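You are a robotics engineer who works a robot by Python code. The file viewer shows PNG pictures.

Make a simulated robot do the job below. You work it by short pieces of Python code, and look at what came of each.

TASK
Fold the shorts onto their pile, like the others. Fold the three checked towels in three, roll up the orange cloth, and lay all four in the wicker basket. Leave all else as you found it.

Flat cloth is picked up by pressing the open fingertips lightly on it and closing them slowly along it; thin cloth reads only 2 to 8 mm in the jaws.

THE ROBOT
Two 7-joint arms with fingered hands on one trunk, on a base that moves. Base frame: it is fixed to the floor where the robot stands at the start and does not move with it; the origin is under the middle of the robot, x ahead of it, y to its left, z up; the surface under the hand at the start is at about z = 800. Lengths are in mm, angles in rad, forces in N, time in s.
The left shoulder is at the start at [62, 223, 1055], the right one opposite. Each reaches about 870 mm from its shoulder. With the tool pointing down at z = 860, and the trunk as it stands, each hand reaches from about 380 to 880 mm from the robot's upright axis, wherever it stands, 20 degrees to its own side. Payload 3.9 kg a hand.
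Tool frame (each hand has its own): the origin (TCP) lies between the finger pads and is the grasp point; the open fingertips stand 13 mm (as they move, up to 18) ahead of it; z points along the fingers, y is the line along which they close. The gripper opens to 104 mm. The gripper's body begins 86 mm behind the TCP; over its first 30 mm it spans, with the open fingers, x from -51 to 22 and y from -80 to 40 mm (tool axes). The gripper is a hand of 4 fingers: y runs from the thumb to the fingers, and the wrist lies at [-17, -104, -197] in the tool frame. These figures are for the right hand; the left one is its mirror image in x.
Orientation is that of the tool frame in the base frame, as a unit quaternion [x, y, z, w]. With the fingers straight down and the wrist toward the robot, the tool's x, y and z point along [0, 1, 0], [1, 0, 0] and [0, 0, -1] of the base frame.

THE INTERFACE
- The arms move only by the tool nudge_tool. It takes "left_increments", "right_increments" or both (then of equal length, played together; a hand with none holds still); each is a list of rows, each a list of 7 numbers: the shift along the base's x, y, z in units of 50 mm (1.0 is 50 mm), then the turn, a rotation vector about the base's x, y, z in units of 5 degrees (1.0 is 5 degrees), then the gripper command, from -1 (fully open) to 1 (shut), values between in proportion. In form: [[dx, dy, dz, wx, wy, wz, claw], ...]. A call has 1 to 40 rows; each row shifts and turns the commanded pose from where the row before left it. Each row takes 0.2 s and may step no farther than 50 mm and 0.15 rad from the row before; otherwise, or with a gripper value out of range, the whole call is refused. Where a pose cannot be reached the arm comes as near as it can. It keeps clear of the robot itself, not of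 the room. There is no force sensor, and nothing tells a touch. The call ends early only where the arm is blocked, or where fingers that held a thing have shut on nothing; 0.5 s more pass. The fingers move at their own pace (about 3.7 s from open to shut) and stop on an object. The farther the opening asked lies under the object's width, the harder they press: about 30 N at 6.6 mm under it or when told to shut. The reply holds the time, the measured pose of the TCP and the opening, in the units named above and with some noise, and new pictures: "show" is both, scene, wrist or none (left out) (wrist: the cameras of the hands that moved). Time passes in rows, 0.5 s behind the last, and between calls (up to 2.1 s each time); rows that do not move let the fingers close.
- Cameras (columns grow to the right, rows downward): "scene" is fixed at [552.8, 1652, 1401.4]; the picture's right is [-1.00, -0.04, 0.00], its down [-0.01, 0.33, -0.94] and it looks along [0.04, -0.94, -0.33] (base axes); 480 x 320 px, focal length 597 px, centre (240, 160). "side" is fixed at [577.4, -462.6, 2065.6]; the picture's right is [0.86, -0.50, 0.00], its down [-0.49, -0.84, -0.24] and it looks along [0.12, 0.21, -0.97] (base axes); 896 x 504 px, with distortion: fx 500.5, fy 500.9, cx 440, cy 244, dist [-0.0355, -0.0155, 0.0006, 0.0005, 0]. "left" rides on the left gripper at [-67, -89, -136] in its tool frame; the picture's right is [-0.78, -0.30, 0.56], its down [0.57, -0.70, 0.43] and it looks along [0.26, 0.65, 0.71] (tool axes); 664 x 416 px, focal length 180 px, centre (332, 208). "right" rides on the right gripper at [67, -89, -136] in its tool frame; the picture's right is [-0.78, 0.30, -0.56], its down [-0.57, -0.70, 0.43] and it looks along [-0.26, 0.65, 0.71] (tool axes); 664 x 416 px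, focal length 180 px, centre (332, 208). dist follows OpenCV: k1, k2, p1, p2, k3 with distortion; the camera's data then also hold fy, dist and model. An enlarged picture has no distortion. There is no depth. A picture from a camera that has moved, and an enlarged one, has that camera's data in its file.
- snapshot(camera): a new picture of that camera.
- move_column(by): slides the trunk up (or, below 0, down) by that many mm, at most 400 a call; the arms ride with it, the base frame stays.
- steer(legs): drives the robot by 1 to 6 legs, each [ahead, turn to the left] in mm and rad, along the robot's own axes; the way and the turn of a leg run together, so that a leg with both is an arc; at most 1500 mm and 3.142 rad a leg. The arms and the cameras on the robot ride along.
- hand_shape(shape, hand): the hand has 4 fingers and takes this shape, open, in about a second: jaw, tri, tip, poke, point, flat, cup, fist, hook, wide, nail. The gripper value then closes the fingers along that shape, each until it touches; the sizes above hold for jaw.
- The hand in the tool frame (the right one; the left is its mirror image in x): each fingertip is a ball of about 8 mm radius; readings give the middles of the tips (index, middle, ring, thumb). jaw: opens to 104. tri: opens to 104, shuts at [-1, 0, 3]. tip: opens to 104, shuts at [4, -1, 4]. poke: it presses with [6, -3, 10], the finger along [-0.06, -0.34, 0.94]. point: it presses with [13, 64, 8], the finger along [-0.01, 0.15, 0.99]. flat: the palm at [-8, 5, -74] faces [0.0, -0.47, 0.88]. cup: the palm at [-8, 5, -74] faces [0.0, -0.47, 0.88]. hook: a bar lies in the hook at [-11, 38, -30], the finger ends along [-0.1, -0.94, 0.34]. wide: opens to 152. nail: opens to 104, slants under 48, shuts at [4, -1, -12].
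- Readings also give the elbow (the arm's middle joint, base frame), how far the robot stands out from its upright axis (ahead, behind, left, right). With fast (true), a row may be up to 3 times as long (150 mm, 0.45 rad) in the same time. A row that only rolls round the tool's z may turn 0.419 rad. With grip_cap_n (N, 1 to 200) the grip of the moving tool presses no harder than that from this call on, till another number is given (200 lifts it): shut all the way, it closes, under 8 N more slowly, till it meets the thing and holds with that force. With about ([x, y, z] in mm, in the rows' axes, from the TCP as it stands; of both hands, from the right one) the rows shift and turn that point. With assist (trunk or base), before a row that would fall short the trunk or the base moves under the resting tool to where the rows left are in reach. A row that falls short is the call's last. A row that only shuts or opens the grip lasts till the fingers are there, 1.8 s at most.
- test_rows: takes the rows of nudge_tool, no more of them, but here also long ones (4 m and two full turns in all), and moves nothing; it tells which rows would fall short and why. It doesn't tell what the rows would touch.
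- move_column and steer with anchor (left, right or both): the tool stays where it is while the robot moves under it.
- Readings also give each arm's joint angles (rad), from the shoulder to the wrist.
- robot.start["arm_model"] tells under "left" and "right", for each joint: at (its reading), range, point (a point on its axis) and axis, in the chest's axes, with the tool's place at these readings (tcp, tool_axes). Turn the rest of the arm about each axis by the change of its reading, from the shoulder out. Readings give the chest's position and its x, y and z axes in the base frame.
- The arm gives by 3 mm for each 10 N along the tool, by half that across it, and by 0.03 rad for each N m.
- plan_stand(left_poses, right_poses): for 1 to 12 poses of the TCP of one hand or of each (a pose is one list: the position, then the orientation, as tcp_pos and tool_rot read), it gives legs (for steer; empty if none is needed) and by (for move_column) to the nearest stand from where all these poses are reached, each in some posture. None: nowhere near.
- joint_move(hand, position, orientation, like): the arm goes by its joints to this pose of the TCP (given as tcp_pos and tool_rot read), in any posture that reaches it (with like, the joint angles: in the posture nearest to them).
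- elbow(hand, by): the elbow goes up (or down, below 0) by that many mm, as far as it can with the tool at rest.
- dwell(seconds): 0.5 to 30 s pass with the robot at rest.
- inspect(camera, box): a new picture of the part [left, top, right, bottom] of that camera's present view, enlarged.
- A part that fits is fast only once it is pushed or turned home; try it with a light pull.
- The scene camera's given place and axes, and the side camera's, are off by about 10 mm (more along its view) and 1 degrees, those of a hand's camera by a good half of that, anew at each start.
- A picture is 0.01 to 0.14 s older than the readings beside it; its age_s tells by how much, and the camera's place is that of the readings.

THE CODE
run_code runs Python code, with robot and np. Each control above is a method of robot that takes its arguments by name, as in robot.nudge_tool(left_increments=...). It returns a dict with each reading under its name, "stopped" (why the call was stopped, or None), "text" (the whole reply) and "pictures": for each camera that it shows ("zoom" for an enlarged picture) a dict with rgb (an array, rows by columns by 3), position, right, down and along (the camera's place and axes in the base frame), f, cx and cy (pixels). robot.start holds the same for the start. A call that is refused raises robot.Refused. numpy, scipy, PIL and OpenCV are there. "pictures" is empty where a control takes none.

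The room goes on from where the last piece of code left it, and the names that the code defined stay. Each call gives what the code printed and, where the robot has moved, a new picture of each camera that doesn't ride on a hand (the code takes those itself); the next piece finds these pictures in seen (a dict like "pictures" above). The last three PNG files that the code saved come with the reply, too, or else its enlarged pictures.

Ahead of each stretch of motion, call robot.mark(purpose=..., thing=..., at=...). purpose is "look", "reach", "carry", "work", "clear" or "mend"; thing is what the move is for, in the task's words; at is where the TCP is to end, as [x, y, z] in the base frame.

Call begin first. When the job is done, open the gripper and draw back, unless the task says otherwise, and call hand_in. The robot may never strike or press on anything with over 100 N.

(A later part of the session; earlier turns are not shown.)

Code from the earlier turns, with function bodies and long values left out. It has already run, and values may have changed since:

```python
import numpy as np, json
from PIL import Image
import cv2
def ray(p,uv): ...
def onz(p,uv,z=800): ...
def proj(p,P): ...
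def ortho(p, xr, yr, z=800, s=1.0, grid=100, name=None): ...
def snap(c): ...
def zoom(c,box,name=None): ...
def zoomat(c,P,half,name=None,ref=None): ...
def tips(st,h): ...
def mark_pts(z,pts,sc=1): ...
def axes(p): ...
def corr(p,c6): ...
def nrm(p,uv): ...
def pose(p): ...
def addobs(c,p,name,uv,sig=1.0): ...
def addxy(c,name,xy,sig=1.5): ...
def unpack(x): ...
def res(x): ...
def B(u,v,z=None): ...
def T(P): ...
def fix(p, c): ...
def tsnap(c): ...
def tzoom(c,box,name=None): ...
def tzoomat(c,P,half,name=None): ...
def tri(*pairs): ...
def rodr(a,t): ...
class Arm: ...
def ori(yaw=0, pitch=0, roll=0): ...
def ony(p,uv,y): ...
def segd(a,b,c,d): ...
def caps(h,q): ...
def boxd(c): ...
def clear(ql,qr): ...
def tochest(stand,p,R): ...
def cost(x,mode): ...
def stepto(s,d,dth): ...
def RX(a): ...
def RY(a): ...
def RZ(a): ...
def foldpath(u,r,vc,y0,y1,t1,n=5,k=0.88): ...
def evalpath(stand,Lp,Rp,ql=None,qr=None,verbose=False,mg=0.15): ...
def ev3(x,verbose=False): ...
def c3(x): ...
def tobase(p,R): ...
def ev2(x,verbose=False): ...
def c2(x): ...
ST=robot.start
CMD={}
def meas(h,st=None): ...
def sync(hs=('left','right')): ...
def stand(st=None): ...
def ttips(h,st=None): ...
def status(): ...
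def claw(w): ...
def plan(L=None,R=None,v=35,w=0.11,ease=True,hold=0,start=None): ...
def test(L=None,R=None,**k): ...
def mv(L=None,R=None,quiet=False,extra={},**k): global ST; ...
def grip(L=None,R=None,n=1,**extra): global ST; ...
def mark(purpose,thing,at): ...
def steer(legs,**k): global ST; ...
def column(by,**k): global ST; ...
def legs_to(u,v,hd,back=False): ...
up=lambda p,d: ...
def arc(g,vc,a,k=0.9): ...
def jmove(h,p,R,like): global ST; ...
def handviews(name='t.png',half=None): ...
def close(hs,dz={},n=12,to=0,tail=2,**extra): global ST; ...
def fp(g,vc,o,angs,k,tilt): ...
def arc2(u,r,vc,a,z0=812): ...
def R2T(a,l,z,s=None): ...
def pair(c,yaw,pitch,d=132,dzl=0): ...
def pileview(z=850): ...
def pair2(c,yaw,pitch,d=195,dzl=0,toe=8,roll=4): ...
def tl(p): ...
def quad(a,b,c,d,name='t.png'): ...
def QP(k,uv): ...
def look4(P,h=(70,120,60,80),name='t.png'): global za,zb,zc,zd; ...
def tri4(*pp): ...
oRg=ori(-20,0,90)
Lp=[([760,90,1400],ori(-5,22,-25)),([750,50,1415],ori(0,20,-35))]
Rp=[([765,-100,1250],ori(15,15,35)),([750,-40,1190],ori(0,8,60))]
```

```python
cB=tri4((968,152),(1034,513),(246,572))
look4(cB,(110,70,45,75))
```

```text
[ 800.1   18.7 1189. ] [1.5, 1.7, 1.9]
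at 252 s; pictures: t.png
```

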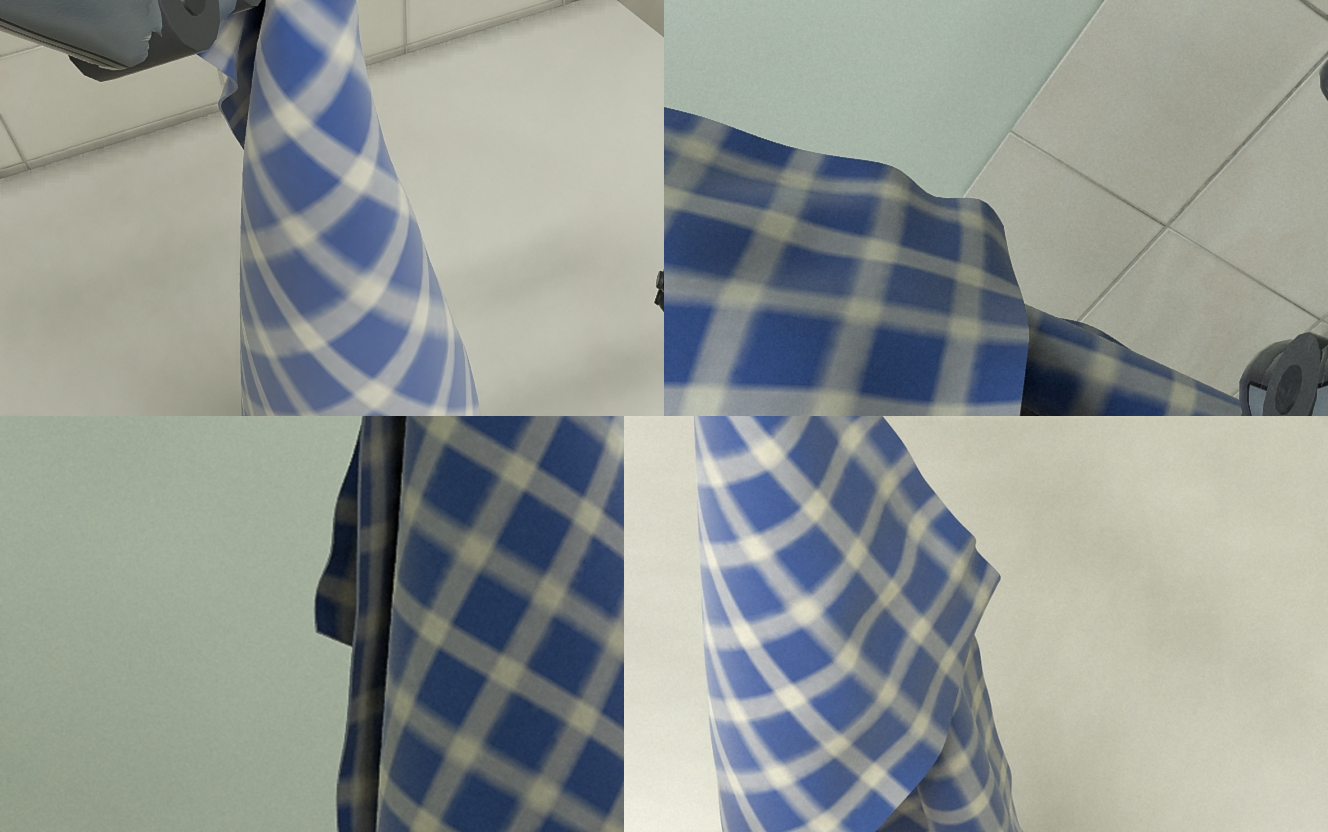

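```python
oRg=ori(22,0,90); zdir=oRg.apply([0,0,1]); pL=np.array([720,40,1415.])
cB=pL+RZ(-65).apply([50,-31,-226])
Lp=[(pL,RZ(-65)*CMD['left'][1])]; Rp=[(cB-100*zdir+[0,0,18],oRg,44)]
r=test(L=Lp+[(None,)],R=Rp+[(cB+20*zdir+[0,0,18],)],v=25,w=0.08)
if 'every row' in r['text']: mv(L=Lp,R=Rp,v=25,w=0.08)
```

```text
21 rows: every row is in reach
left fingertips at the last pose, as now bent (base frame): [[692.0, 185.0, 1420.0], [706.0, 193.0, 1409.0], [719.0, 204.0, 1399.0], [694.0, 199.0, 1415.0]]
right fingertips at the last pose, as now bent (base frame): [[715.0, 178.0, 1216.0], [715.0, 178.0, 1195.0], [718.0, 176.0, 1173.0], [658.0, 137.0, 1206.0]]
t 255.3 stand [ 194.1  -32.1   -0.5 1325.6] stopped None
left [ 719.4   40.  1415.2] err [-0.6 -0.   0.2] rot err 0.2 w 2.8 q [ 1.09  0.7  -0.06  1.6   1.98 -1.64  0.12] tipz [1419.4 1409.8 1399.8 1414.5]
right [ 751.3 -112.1 1206.8] err [ 0.8 -1.  -0.2] rot err 0.2 w 44.5 q [ 0.71  1.14 -1.03  1.64  0.04  0.74  2.69] tipz [1215.4 1196.2 1174.6 1207.3]
at 255 s; pictures: scene, side
```

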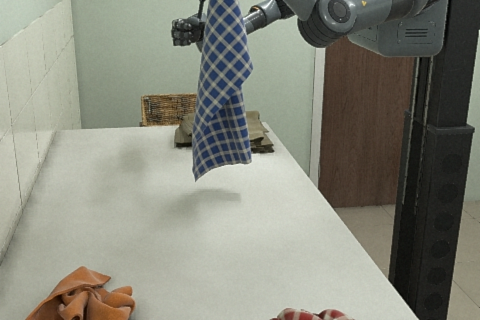

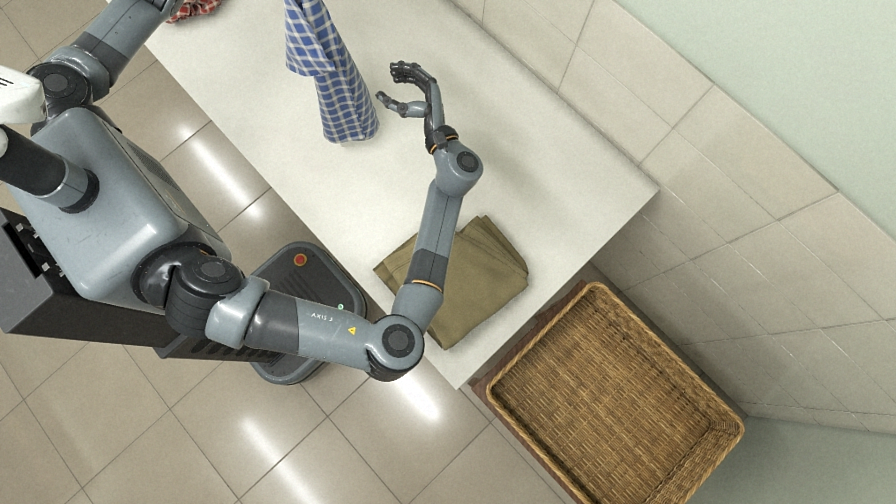

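```python
look4(cB,(110,110,50,75))
```

```text
at 256 s; pictures: t.png
```

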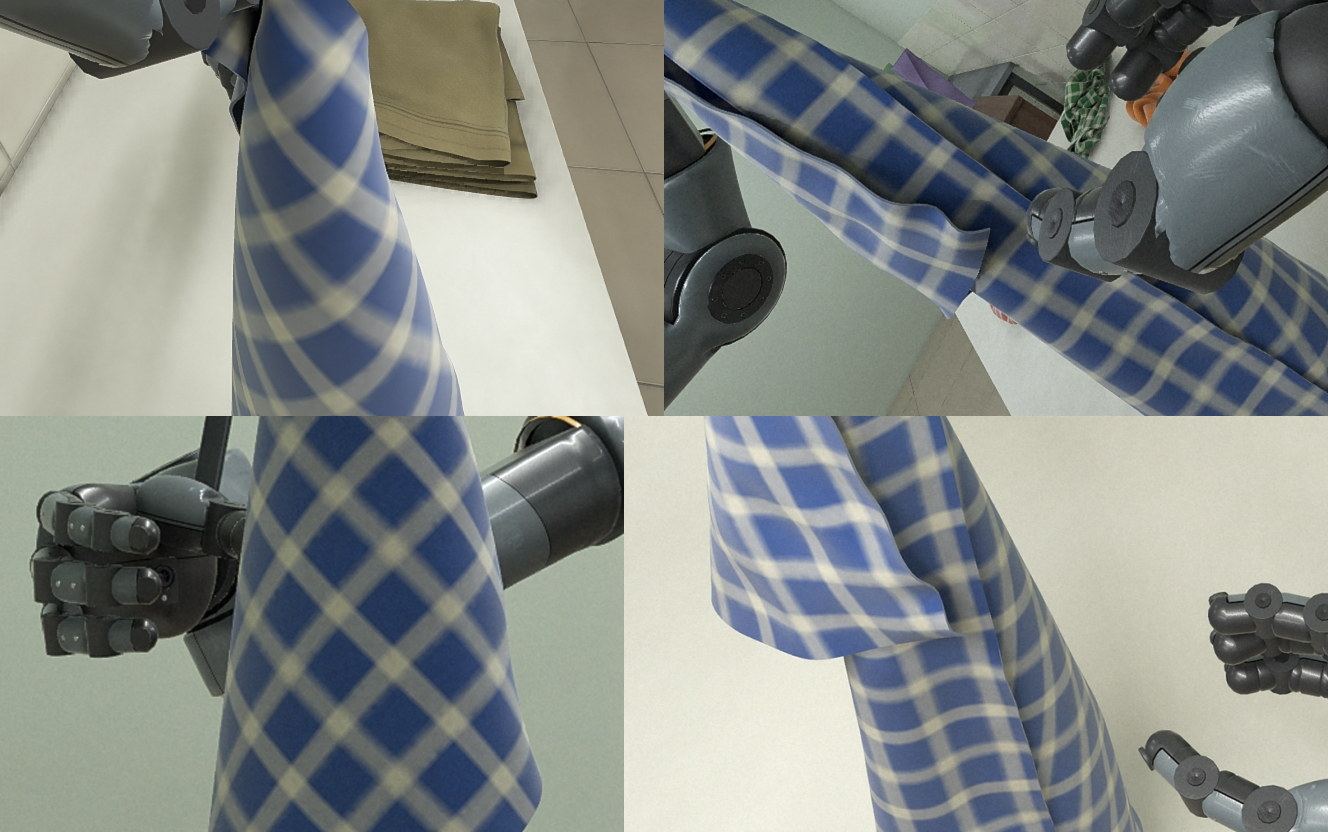

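```python
cB=tri4((990,228),(955,635)); tri4((928,204),(925,583)); tri4((975,280),(880,645)); tri4((940,157),(935,520));
look4(cB,(110,70,50,75))
```

```text
[ 702.    -4.4 1182.5] [1.6, 1.6]
[ 698.7    1.  1214.6] [0.4, 0.4]
[ 677.2   22.4 1167.3] [0.9, 0.9]
[ 719.7   18.1 1218.2] [0.6, 0.6]
at 256 s; pictures: t.png
```

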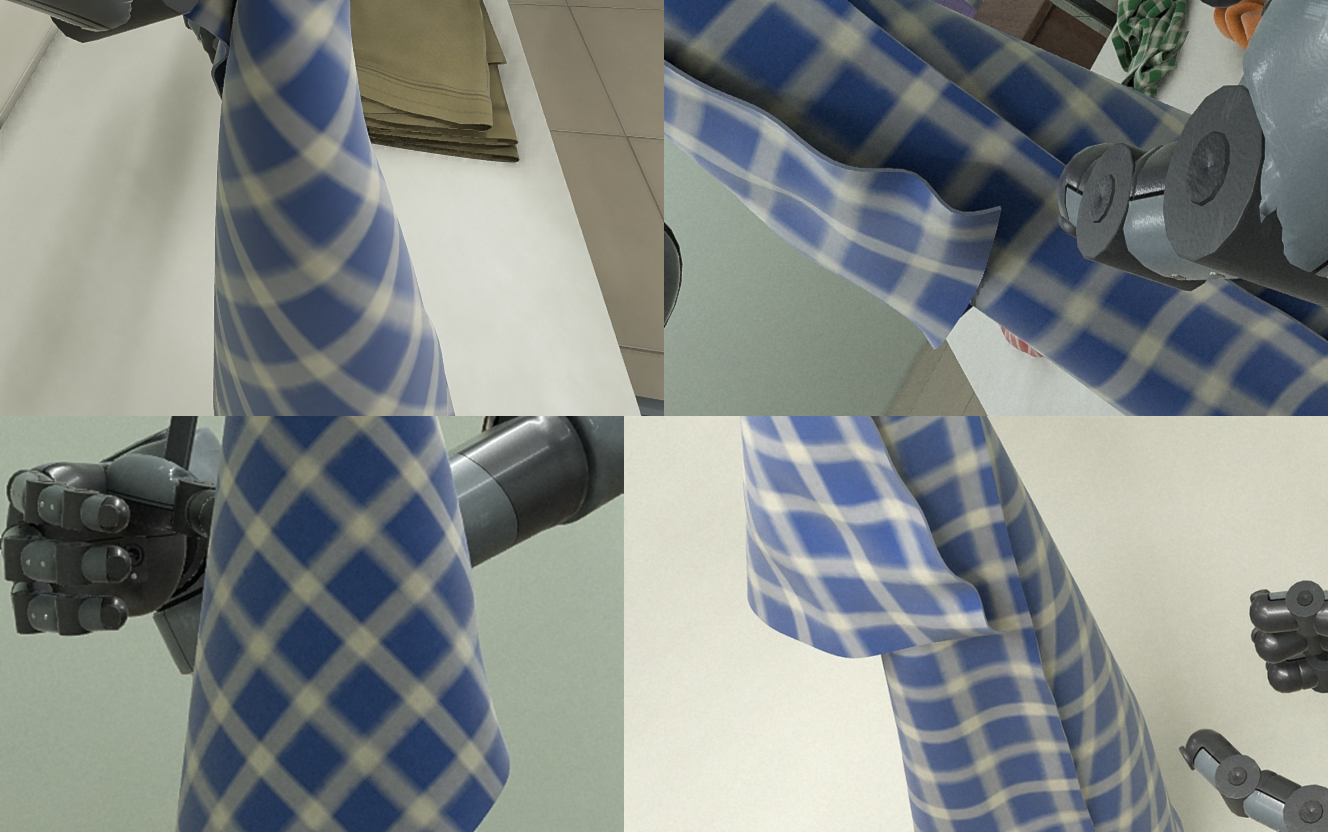

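```python
oRg=ori(30,0,90); zdir=oRg.apply([0,0,1]); gB=np.array([688,8,1195.])
Rp=[(gB-60*zdir,oRg,28),(gB,)]
r=test(R=Rp,v=20)
if 'every row' in r['text']: mv(R=Rp,v=20)
look4(gB,(110,70,50,75))
```

```text
9 rows: every row is in reach
right fingertips at the last pose, as now bent (base frame): [[689.0, 182.0, 1204.0], [689.0, 182.0, 1184.0], [691.0, 180.0, 1163.0], [646.0, 139.0, 1195.0]]
t 258.0 stand [ 194.   -32.    -0.5 1325.7] stopped None
left [ 719.2   39.7 1414.9] err [-0.8 -0.3 -0.1] rot err 0.1 w 2.8 q [ 1.09  0.7  -0.06  1.6   1.98 -1.64  0.13] tipz [1419.1 1409.5 1399.  1414.2]
right [ 689.     7.7 1194.9] err [ 1.  -0.3 -0.1] rot err 0.2 w 28.0 q [ 0.76  0.97 -1.13  1.77 -0.04  0.57  2.68] tipz [1204.5 1183.6 1164.1 1194.7]
at 259 s; pictures: scene, side, t.png
```

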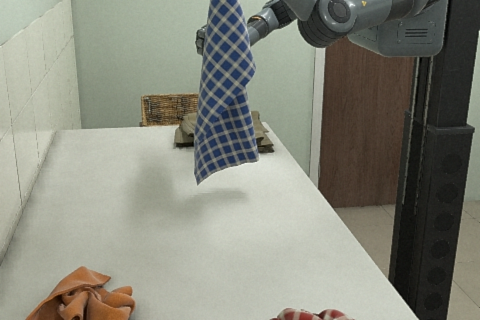

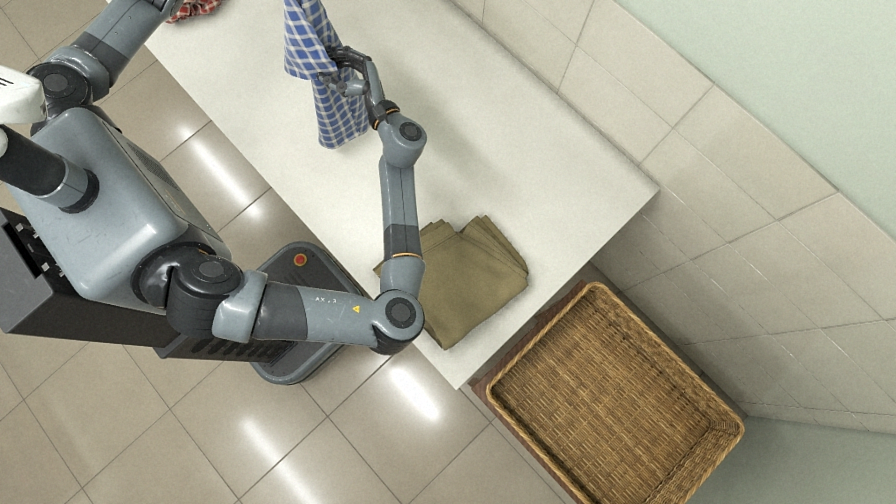

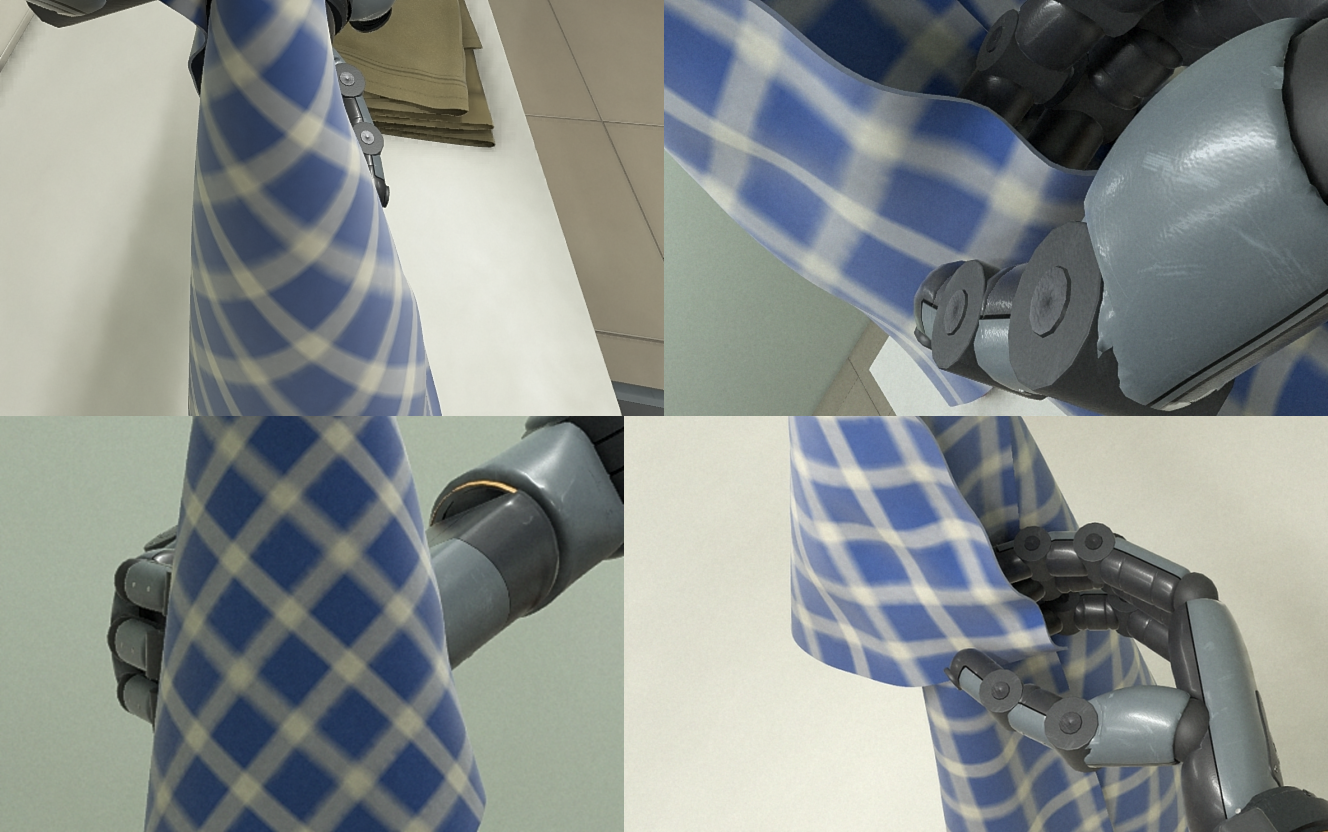

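```python
close(['right'],n=4)
mark('work','blue checked towel',[760,-90,1360])
Lp=[([735,80,1400],ori(-45,20,-28)),([752,120,1375],ori(-20,22,-20)),([760,135,1360],ori(-8,22,-15))]
Rp=[([715,-55,1240],ori(22,8,65)),([748,-88,1315],ori(12,18,35)),([760,-92,1360],ori(8,22,15))]
r=test(L=Lp,R=Rp,v=25)
if 'every row' in r['text']: mv(L=Lp,R=Rp,v=25)
look4([760,20,1200],(300,300,150,200))
```

```text
t 263.8 stand [ 194.1  -31.7   -0.5 1325.7] stopped None
left [ 719.3   40.1 1414.8] err [-0.7  0.1 -0.2] rot err 0.1 w 2.8 q [ 1.09  0.7  -0.06  1.6   1.98 -1.64  0.13] tipz [1419.  1409.4 1398.9 1414.1]
right [ 689.2    7.6 1194.9] err [ 1.2 -0.4 -0.1] rot err 0.2 w 3.1 q [ 0.76  0.97 -1.13  1.77 -0.04  0.57  2.67] tipz [1202.4 1183.2 1164.6 1194.1]
15 rows: every row is in reach
left fingertips at the last pose, as now bent (base frame): [[721.0, 291.0, 1362.0], [721.0, 309.0, 1358.0], [715.0, 328.0, 1353.0], [710.0, 301.0, 1360.0]]
right fingertips at the last pose, as now bent (base frame): [[767.0, 87.0, 1362.0], [775.0, 71.0, 1357.0], [779.0, 52.0, 1354.0], [761.0, 75.0, 1360.0]]
t 268.9 stand [ 194.   -31.8   -0.5 1325.5] stopped None
left [ 759.4  134.9 1360.3] err [-0.6 -0.1  0.3] rot err 0.2 w 2.8 q [ 0.7   1.1  -0.12  2.29  1.03 -1.36  0.9 ] tipz [1361.9 1358.  1353.3 1360.8]
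right [ 759.9  -93.1 1359.9] err [-0.1 -1.1 -0.1] rot err 0.1 w 0.6 q [ 2.36  1.43 -2.06  2.31  1.   -0.66  1.66] tipz [1361.4 1357.4 1353.2 1361.3]
at 270 s; pictures: scene, side, t.png
```

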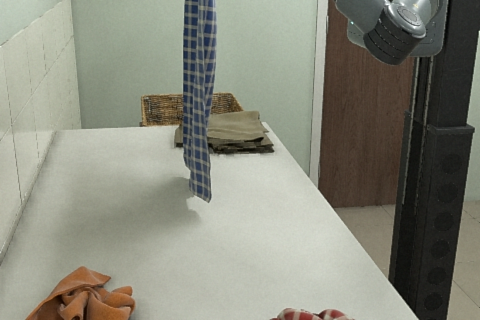

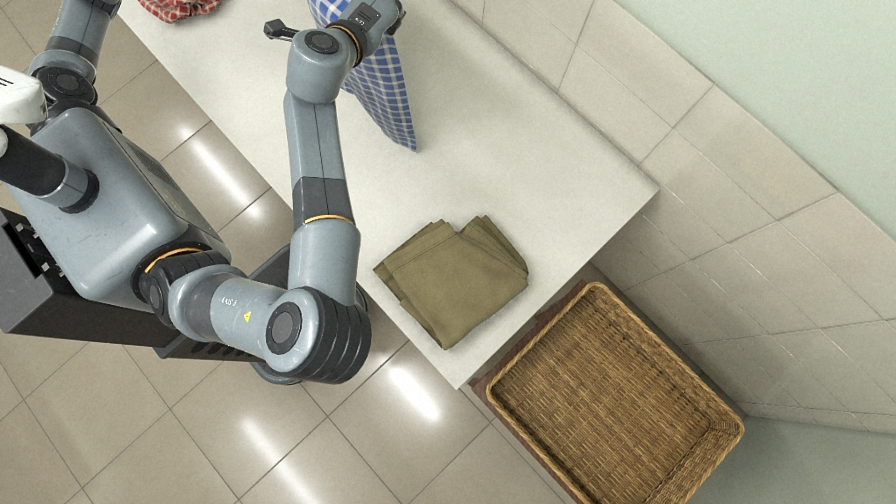

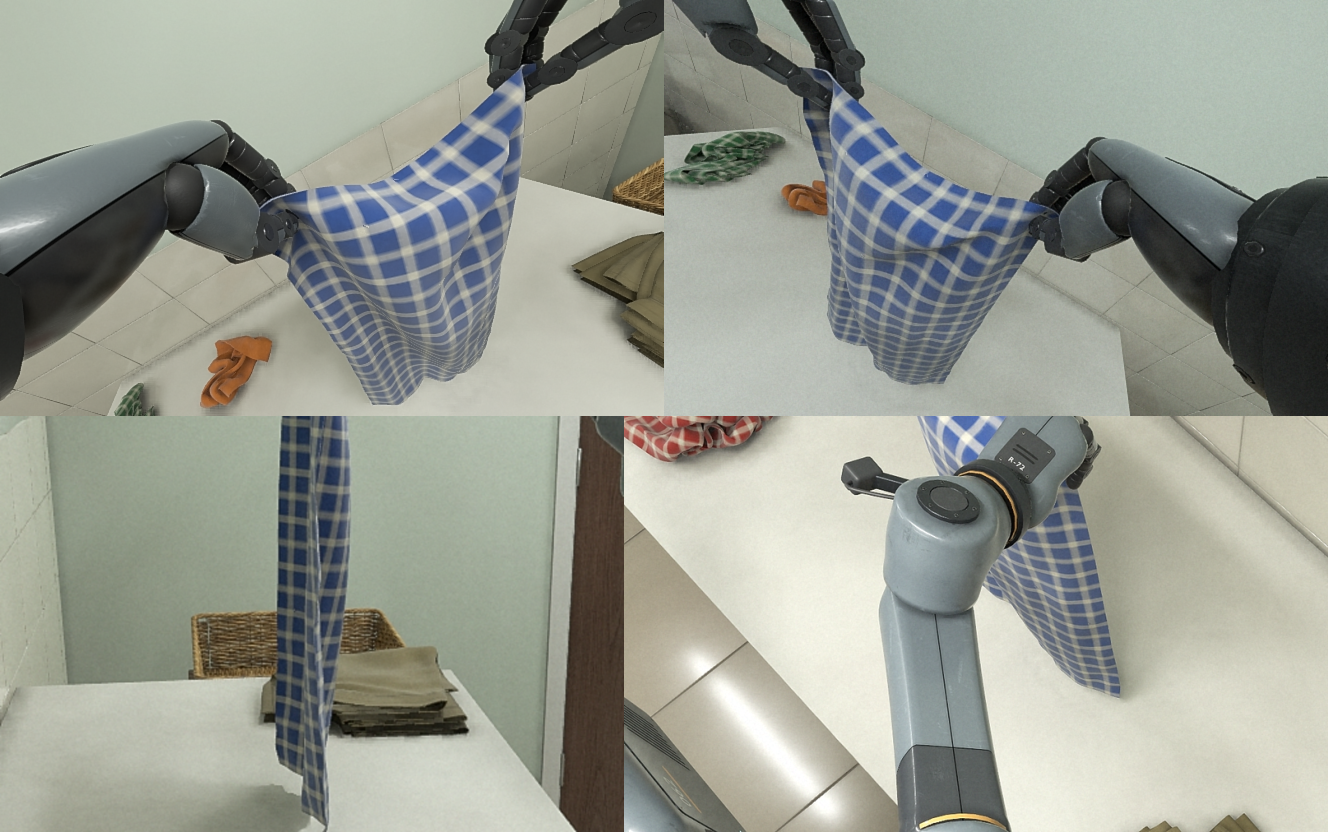

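```python
tri4((1120,697),(278,765),(947,382)); 
mv(L=[([760,148,1365],)],R=[([760,-104,1365],)],v=8)
look4([760,20,1100],(260,260,150,200))
```

```text
[ 799.4 -108.6  822.6] [2.2, 2.1, 2.2]
t 273.3 stand [ 193.8  -32.    -0.5 1325.5] stopped None
left [ 759.7  147.8 1365.4] err [-0.3 -0.2  0.4] rot err 0.2 w 2.8 q [ 0.68  1.11 -0.08  2.27  1.06 -1.36  0.87] tipz [1367.  1363.1 1358.4 1365.9]
right [ 759.5 -104.7 1364.7] err [-0.5 -0.7 -0.3] rot err 0.1 w 0.6 q [ 2.37  1.47 -2.07  2.31  1.04 -0.65  1.61] tipz [1366.2 1362.2 1357.9 1366.1]
at 275 s; pictures: scene, side, t.png
```

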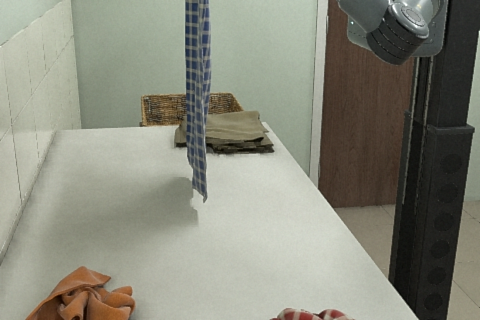

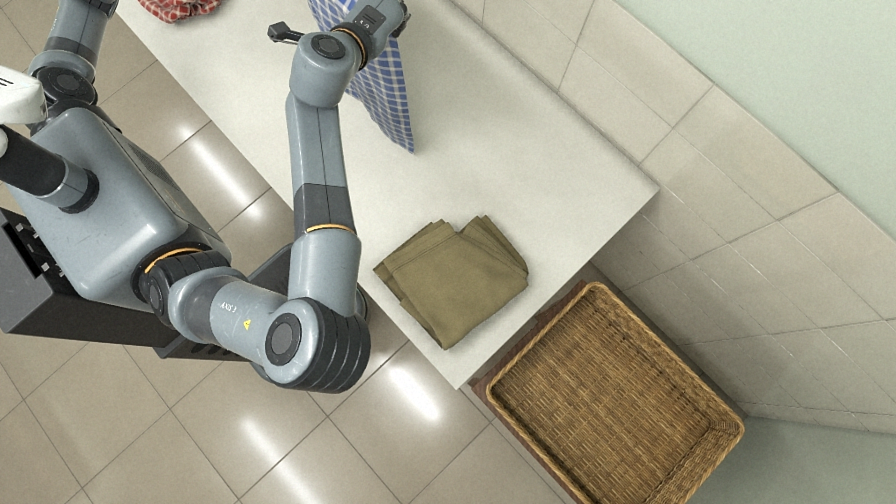

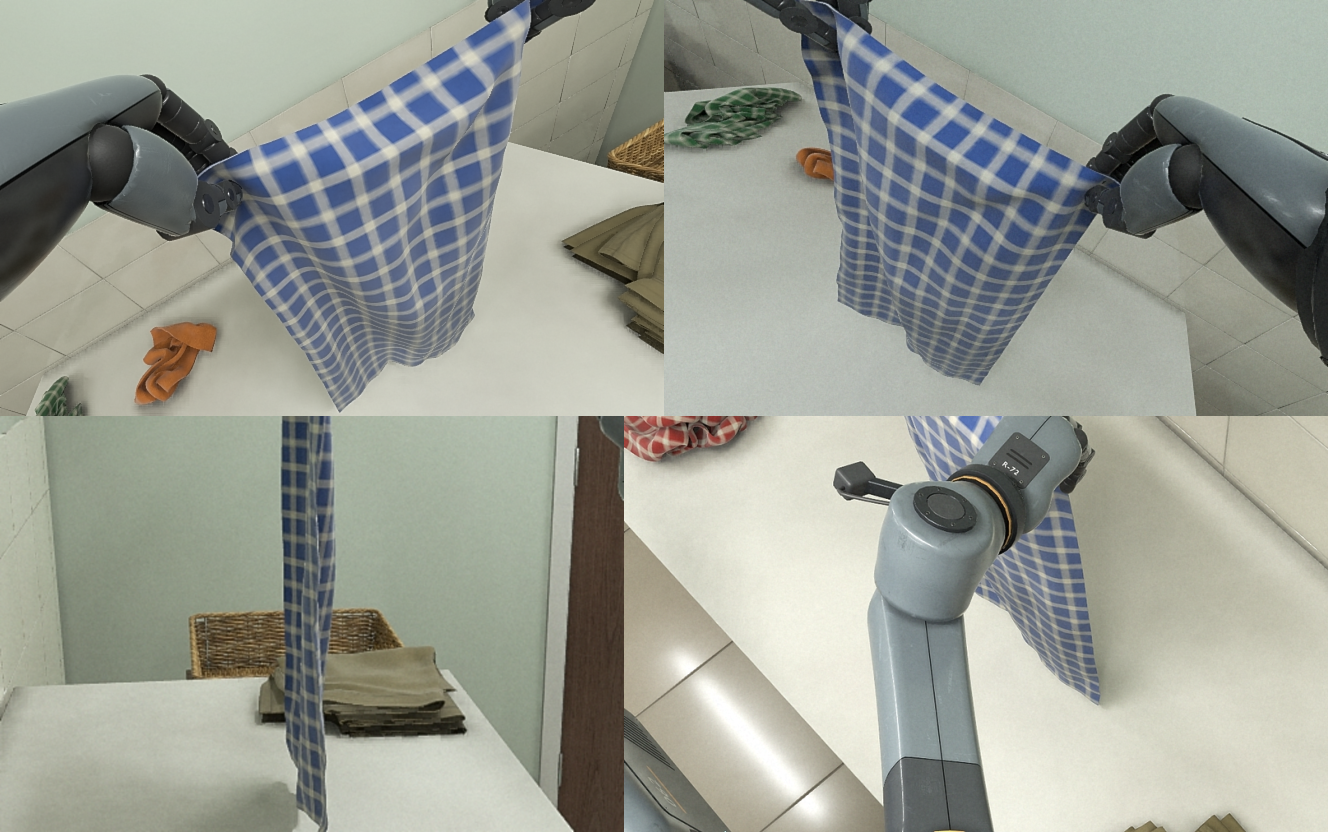

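```python
def two(u,z,pitch,vc=22,d=254,toe=8,roll=10,yaw=0):
    G=RZ(yaw); c=np.array([u,vc,z],float)
    return (c+G.apply([0,d/2,0]),G*RY(-pitch)*ori(-toe,0,-roll)),(c+G.apply([0,-d/2,0]),G*RY(-pitch)*ori(toe,0,roll))
def both(PP,**k): return dict(L=[p[0] for p in PP],R=[p[1] for p in PP],**k)
S1=[two(705,1362,20),two(760,1325,15),two(870,1245,10),two(990,1160,10)]
S2=[two(940,1135,12),two(835,1060,20),two(735,960,30),two(635,868,40),two(590,828,45)]
r=test(**both(S1+S2,v=28))
```

```text
35 rows: every row is in reach
left fingertips at the last pose, as now bent (base frame): [[552.0, 267.0, 832.0], [551.0, 286.0, 831.0], [546.0, 305.0, 829.0], [542.0, 276.0, 828.0]]
right fingertips at the last pose, as now bent (base frame): [[604.0, 36.0, 831.0], [613.0, 21.0, 832.0], [614.0, 0.0, 828.0], [600.0, 26.0, 829.0]]
at 277 s; pictures: scene, side
```

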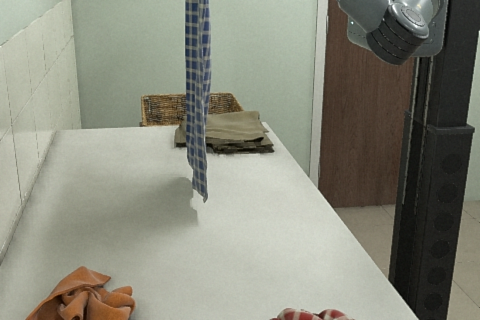

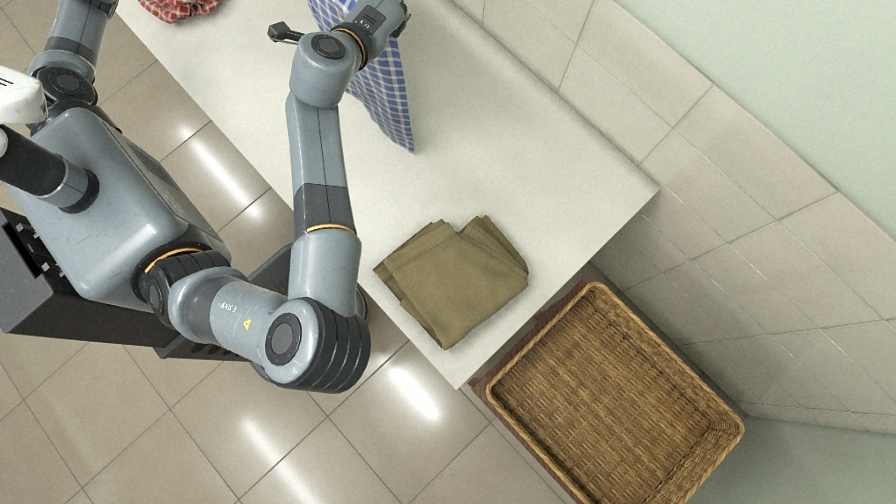

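```python
S1=[two(800,1335,18),two(900,1255,12),two(1005,1160,12)]
mark('work','blue checked towel',[1005,22,1160])
r=test(**both(S1,v=25))
if 'every row' in r['text']: mv(**both(S1,v=25))
def tableview(ur=(450,1100),vr=(-260,340),z=801,name='t2.png',s=1.0):
    p=tzoom('side',[250,0,560,230]); a=ortho(p,ur,vr,z=z,s=s,grid=50)
    c=tzoom('scene',[60,90,360,290]); h=a.shape[0]
    Image.fromarray(np.hstack([a,cv2.resize(c['rgb'],(int(h*1.5*0.8),int(h*0.8)),interpolation=cv2.INTER_CUBIC).repeat(1,0)[np.minimum(np.arange(h),int(h*0.8)-1)]])).save(name)
tableview(); handviews()
```

```text
15 rows: every row is in reach
left fingertips at the last pose, as now bent (base frame): [[958.0, 359.0, 1159.0], [955.0, 378.0, 1157.0], [949.0, 396.0, 1156.0], [946.0, 367.0, 1161.0]]
right fingertips at the last pose, as now bent (base frame): [[1009.0, 128.0, 1159.0], [1018.0, 112.0, 1156.0], [1017.0, 91.0, 1156.0], [1005.0, 117.0, 1161.0]]
t 280.7 stand [ 194.3  -32.1   -0.5 1326.7] stopped None
left [1005.2  149.  1160.6] err [ 0.2 -0.   0.6] rot err 0.3 w 2.8 q [ 1.06  0.66 -0.66  1.16  0.88 -0.95  0.45] tipz [1159.6 1157.9 1156.  1161.4]
right [1005.9 -106.1 1159.1] err [ 0.9 -1.1 -0.9] rot err 0.3 w 0.6 q [ 1.81  0.63 -2.06  1.14  1.52 -0.36  1.06] tipz [1158.2 1155.6 1154.8 1160.5]
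at 282 s; pictures: scene, side, t2.png, t.png
```

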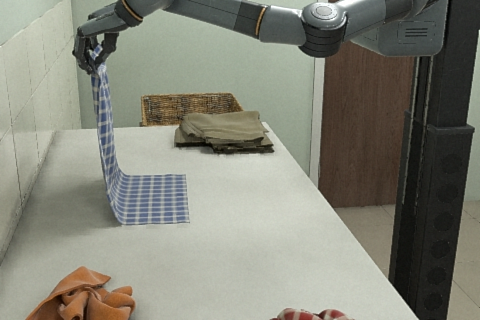

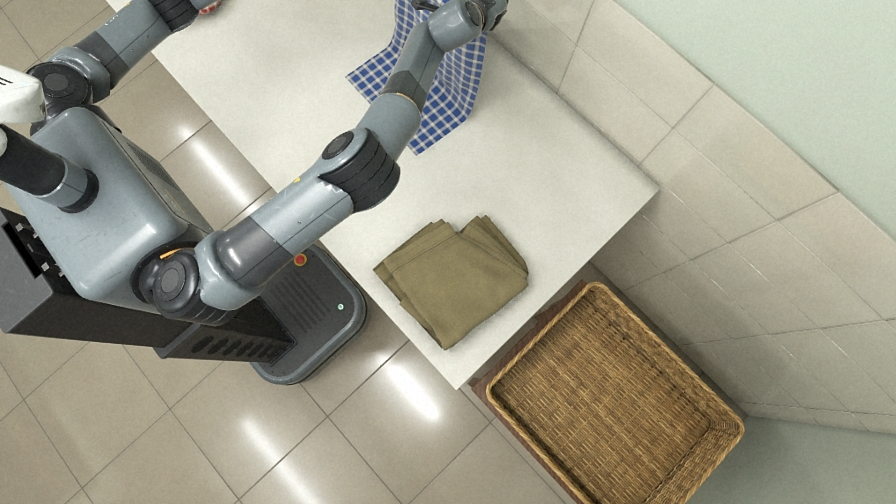

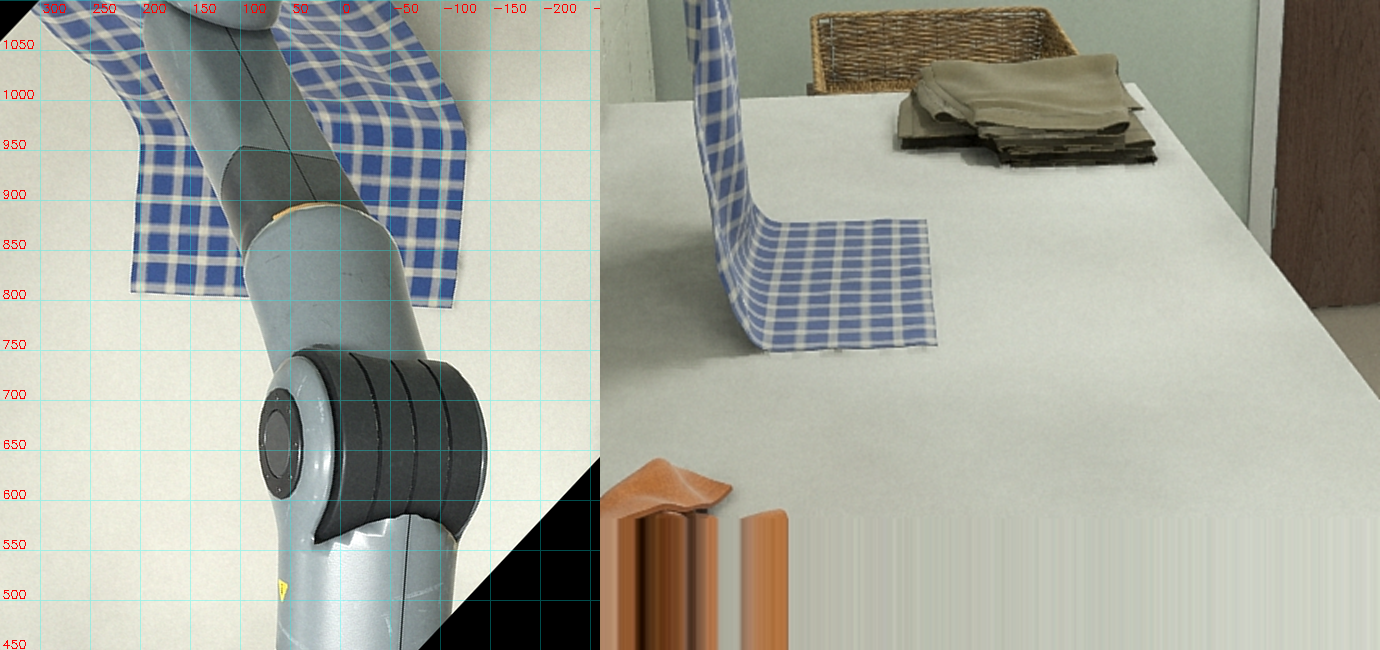

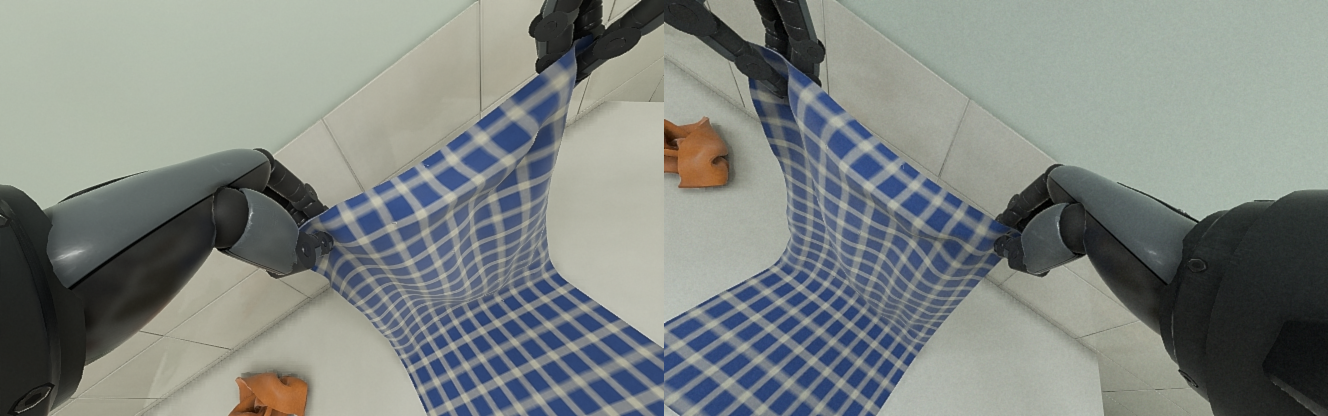

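```python
S2=[two(985,1138,14,vc=24,yaw=-2.8),two(890,1055,22,vc=29,yaw=-2.8),two(790,960,30,vc=33,yaw=-2.8),two(692,868,40,vc=38,yaw=-2.8),two(644,826,45,vc=40,yaw=-2.8)]
mark('work','blue checked towel',[644,40,826])
r=test(**both(S2,v=25))
if 'every row' in r['text']: mv(**both(S2,v=25))
def tableview(ur=(450,1100),vr=(-260,340),z=801,name='t2.png',s=1.0,box=[60,90,360,290]):
    p=tzoom('side',[250,0,560,230]); a=ortho(p,ur,vr,z=z,s=s,grid=50)
    c=cv2.resize(tzoom('scene',box)['rgb'],(720,480),interpolation=cv2.INTER_CUBIC); h=max(a.shape[0],480)
    Image.fromarray(np.hstack([np.pad(x,((0,h-x.shape[0]),(0,0),(0,0))) for x in (a,c)])).save(name)
tableview(); handviews()
```

```text
22 rows: every row is in reach
left fingertips at the last pose, as now bent (base frame): [[606.0, 297.0, 830.0], [606.0, 316.0, 829.0], [602.0, 336.0, 827.0], [596.0, 307.0, 826.0]]
right fingertips at the last pose, as now bent (base frame): [[647.0, 65.0, 829.0], [655.0, 48.0, 830.0], [655.0, 28.0, 826.0], [642.0, 54.0, 827.0]]
t 287.6 stand [ 193.9  -32.1   -0.5 1326.5] stopped None
left [650.3 166.4 825.8] err [ 0.1 -0.5 -0.2] rot err 0.3 w 2.8 q [-0.49  0.13 -0.23  1.56 -0.39  0.38  0.41] tipz [830.7 829.2 826.2 825.6]
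right [637.9 -87.  825.9] err [ 0.1 -0.2 -0.1] rot err 0.4 w 0.0 q [ 0.75  0.6  -2.08  1.48 -0.89 -1.47  2.5 ] tipz [828.9 827.5 826.3 827.7]
at 288 s; pictures: scene, side, t2.png, t.png
```

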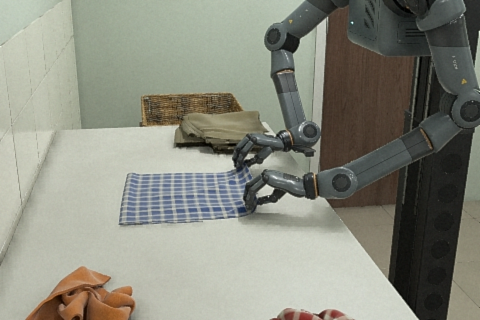

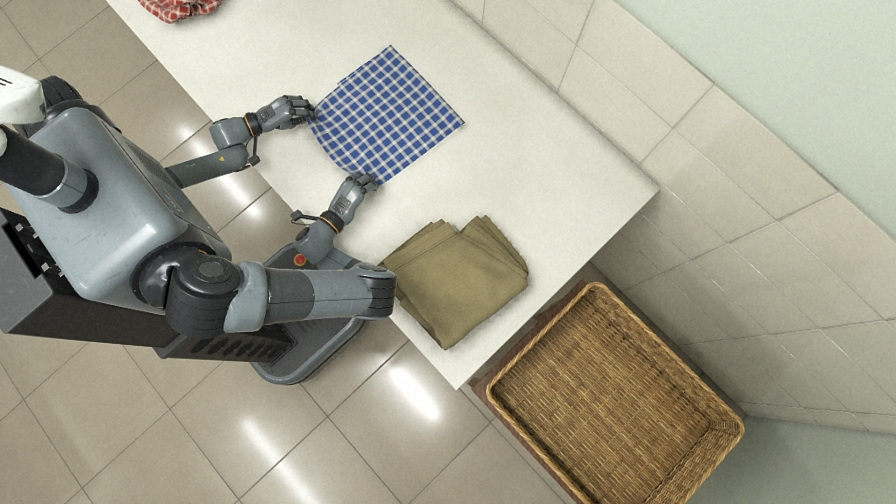

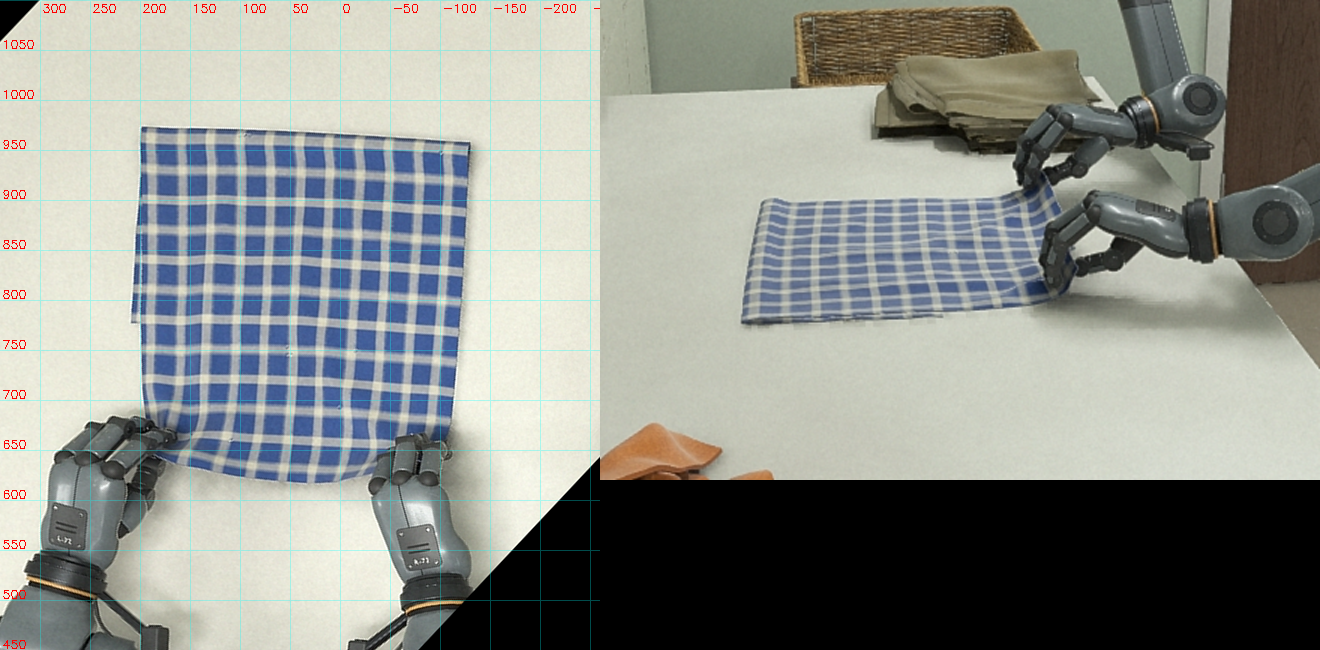

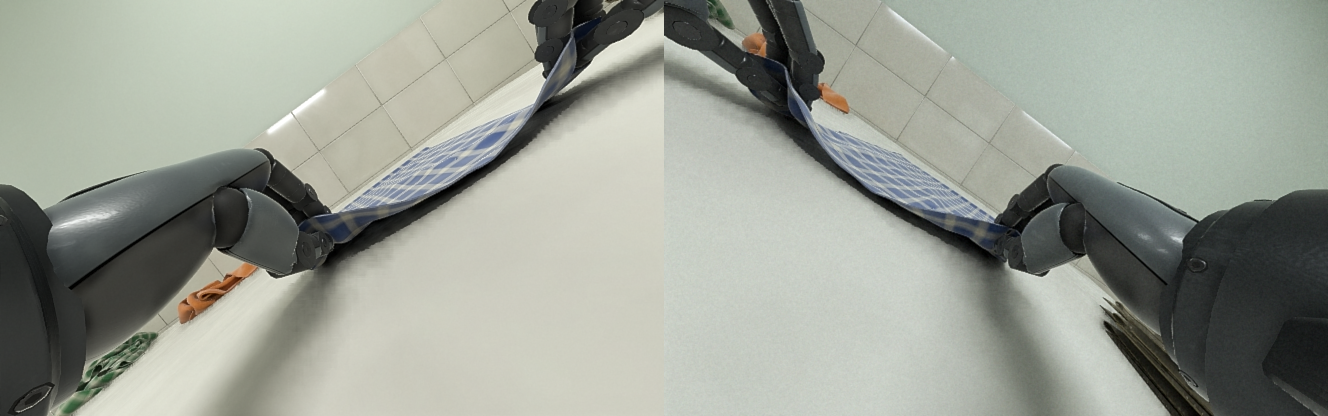

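```python
mark('clear','blue checked towel',[600,40,860])
l,r=two(640,828,45,vc=40,yaw=-2.8)
mv(L=[(*l,30)],R=[(*r,30)],v=2,hold=2,quiet=True)
mark('reach','blue checked towel',[789,42,812])
PP=[two(598,834,42,vc=40,yaw=-2.8),two(620,885,25,vc=40,yaw=-2.8),two(760,875,5,vc=42,d=246,toe=0,roll=1,yaw=-2.8),two(789,838,1.5,vc=42,d=246,toe=0,roll=1,yaw=-2.8)]
PP=[((*l,w),(*r,w)) for (l,r),w in zip(PP,(30,70,70,70))]
r=test(**both(PP,v=25))
if 'every row' in r['text']: mv(**both(PP,v=25))
tableview(); print(ttips('left'),ttips('right'))
```

```text
14 rows: every row is in reach
left fingertips at the last pose, as now bent (base frame): [[763.0, 331.0, 835.0], [760.0, 350.0, 834.0], [756.0, 370.0, 838.0], [717.0, 332.0, 834.0]]
right fingertips at the last pose, as now bent (base frame): [[802.0, 105.0, 834.0], [807.0, 86.0, 834.0], [810.0, 66.0, 838.0], [758.0, 89.0, 834.0]]
t 293.0 stand [ 194.1  -32.2   -0.5 1325.9] stopped None
left [796.  164.1 838.3] err [ 1.  -0.7  0.3] rot err 0.3 w 70.3 q [ 0.26  0.54 -0.64  1.51  0.16 -0.86  0.74] tipz [835.2 835.3 839.  834.4]
right [783.1 -81.4 837.8] err [ 0.1 -0.5 -0.2] rot err 0.3 w 69.7 q [ 1.1   0.6  -1.84  1.48  0.32 -0.9   1.92] tipz [834.7 834.9 839.1 832.8]
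[[837.812 151.033 835.18 ]
 [839.802 172.563 835.311]
 [841.339 194.765 839.023]
 [751.554 166.041 834.417]] [[ 825.372  -72.141  834.662]
 [ 825.111  -93.858  834.936]
 [ 824.12  -116.004  839.085]
 [ 739.877  -79.706  832.764]]
at 293 s; pictures: scene, side, t2.png
```

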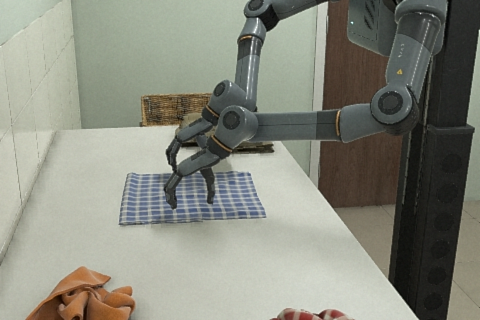

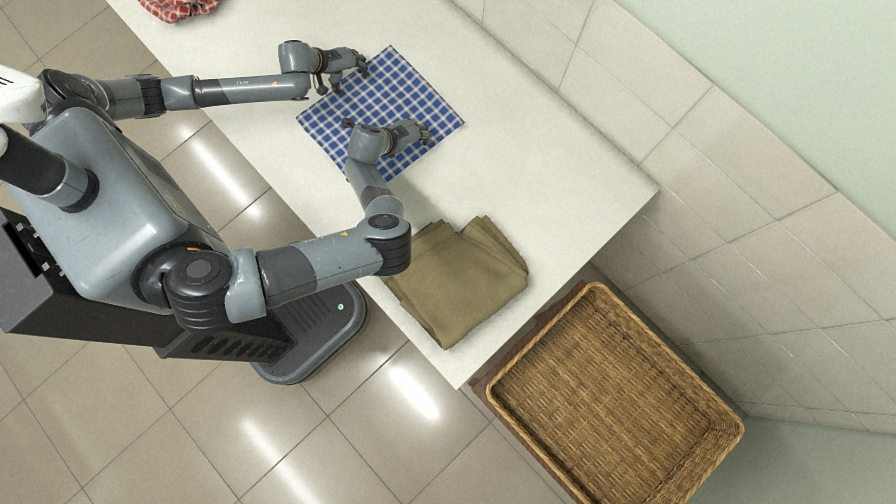

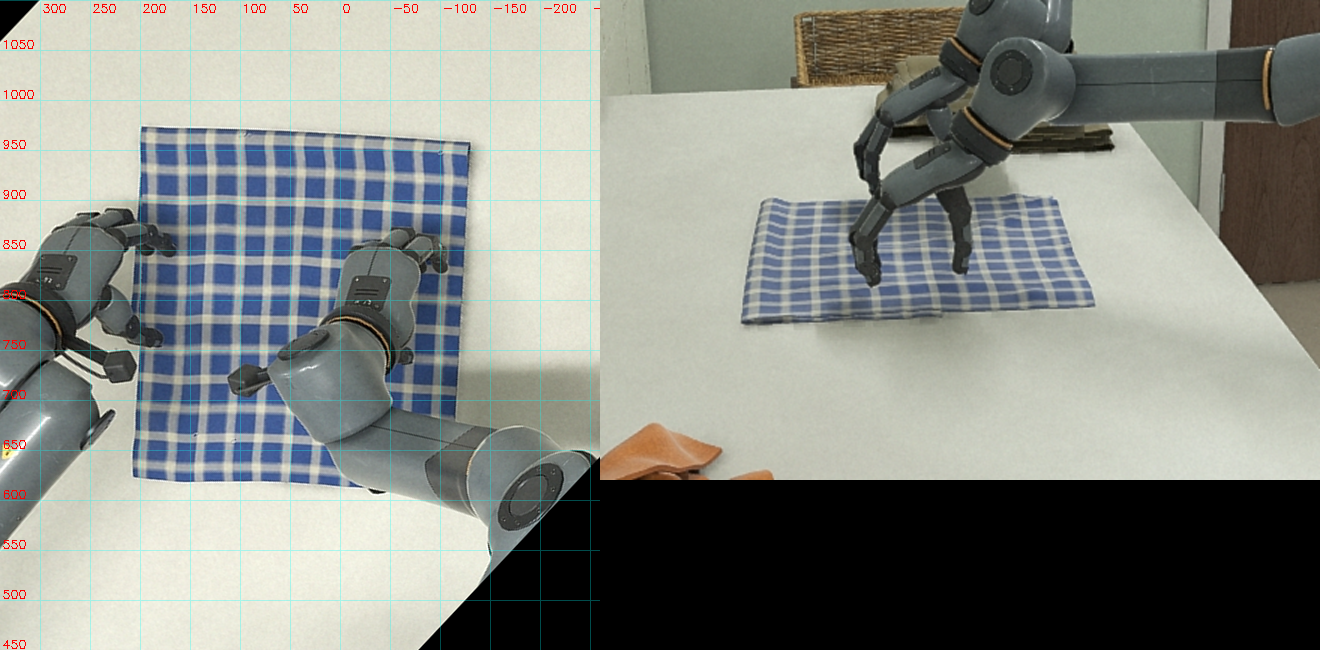

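```python
mv(L=[([796,165,818],),([796,165,804.5],)],R=[([784,-81,820],),([784,-81,808],)],v=11)
close(['left','right'],n=13)
print(ST['left_fingertips'],ST['right_fingertips'])
look4([790,150,815],(110,110,50,160))
```

```text
t 294.4 stand [ 191.6  -32.3   -0.5 1325.6] stopped None
left [797.1 163.9 812. ] err [ 1.1 -1.1  7.5] rot err 0.3 w 70.0 q [ 0.27  0.5  -0.65  1.41  0.14 -0.79  0.74] tipz [809.1 809.3 812.9 807.1]
right [784.1 -81.  812.8] err [0.1 0.  4.8] rot err 0.2 w 69.2 q [ 1.07  0.55 -1.86  1.38  0.3  -0.84  1.95] tipz [809.6 811.  814.  807.8]
t 300.9 stand [ 191.4  -32.5   -0.5 1325.4] stopped None
left [797.3 162.5 812.3] err [ 1.3 -2.5  7.8] rot err 0.8 w 7.0 q [ 0.26  0.49 -0.65  1.41  0.12 -0.78  0.74] tipz [809.2 809.6 811.  812.5]
right [784.2 -81.2 812.3] err [ 0.2 -0.2  4.3] rot err 0.7 w 8.4 q [ 1.06  0.54 -1.86  1.38  0.28 -0.85  1.96] tipz [810.4 809.6 812.3 812.8]
[[-7.8, 13.1, 3.7], [10.5, 12.3, 3.0], [30.0, 7.8, 1.2], [-0.3, -2.1, -0.3]] [[7.5, 11.1, 2.4], [-11.4, 13.2, 3.0], [-29.5, 8.2, -0.1], [1.1, -2.3, -0.6]]
at 301 s; pictures: scene, side, t.png
```

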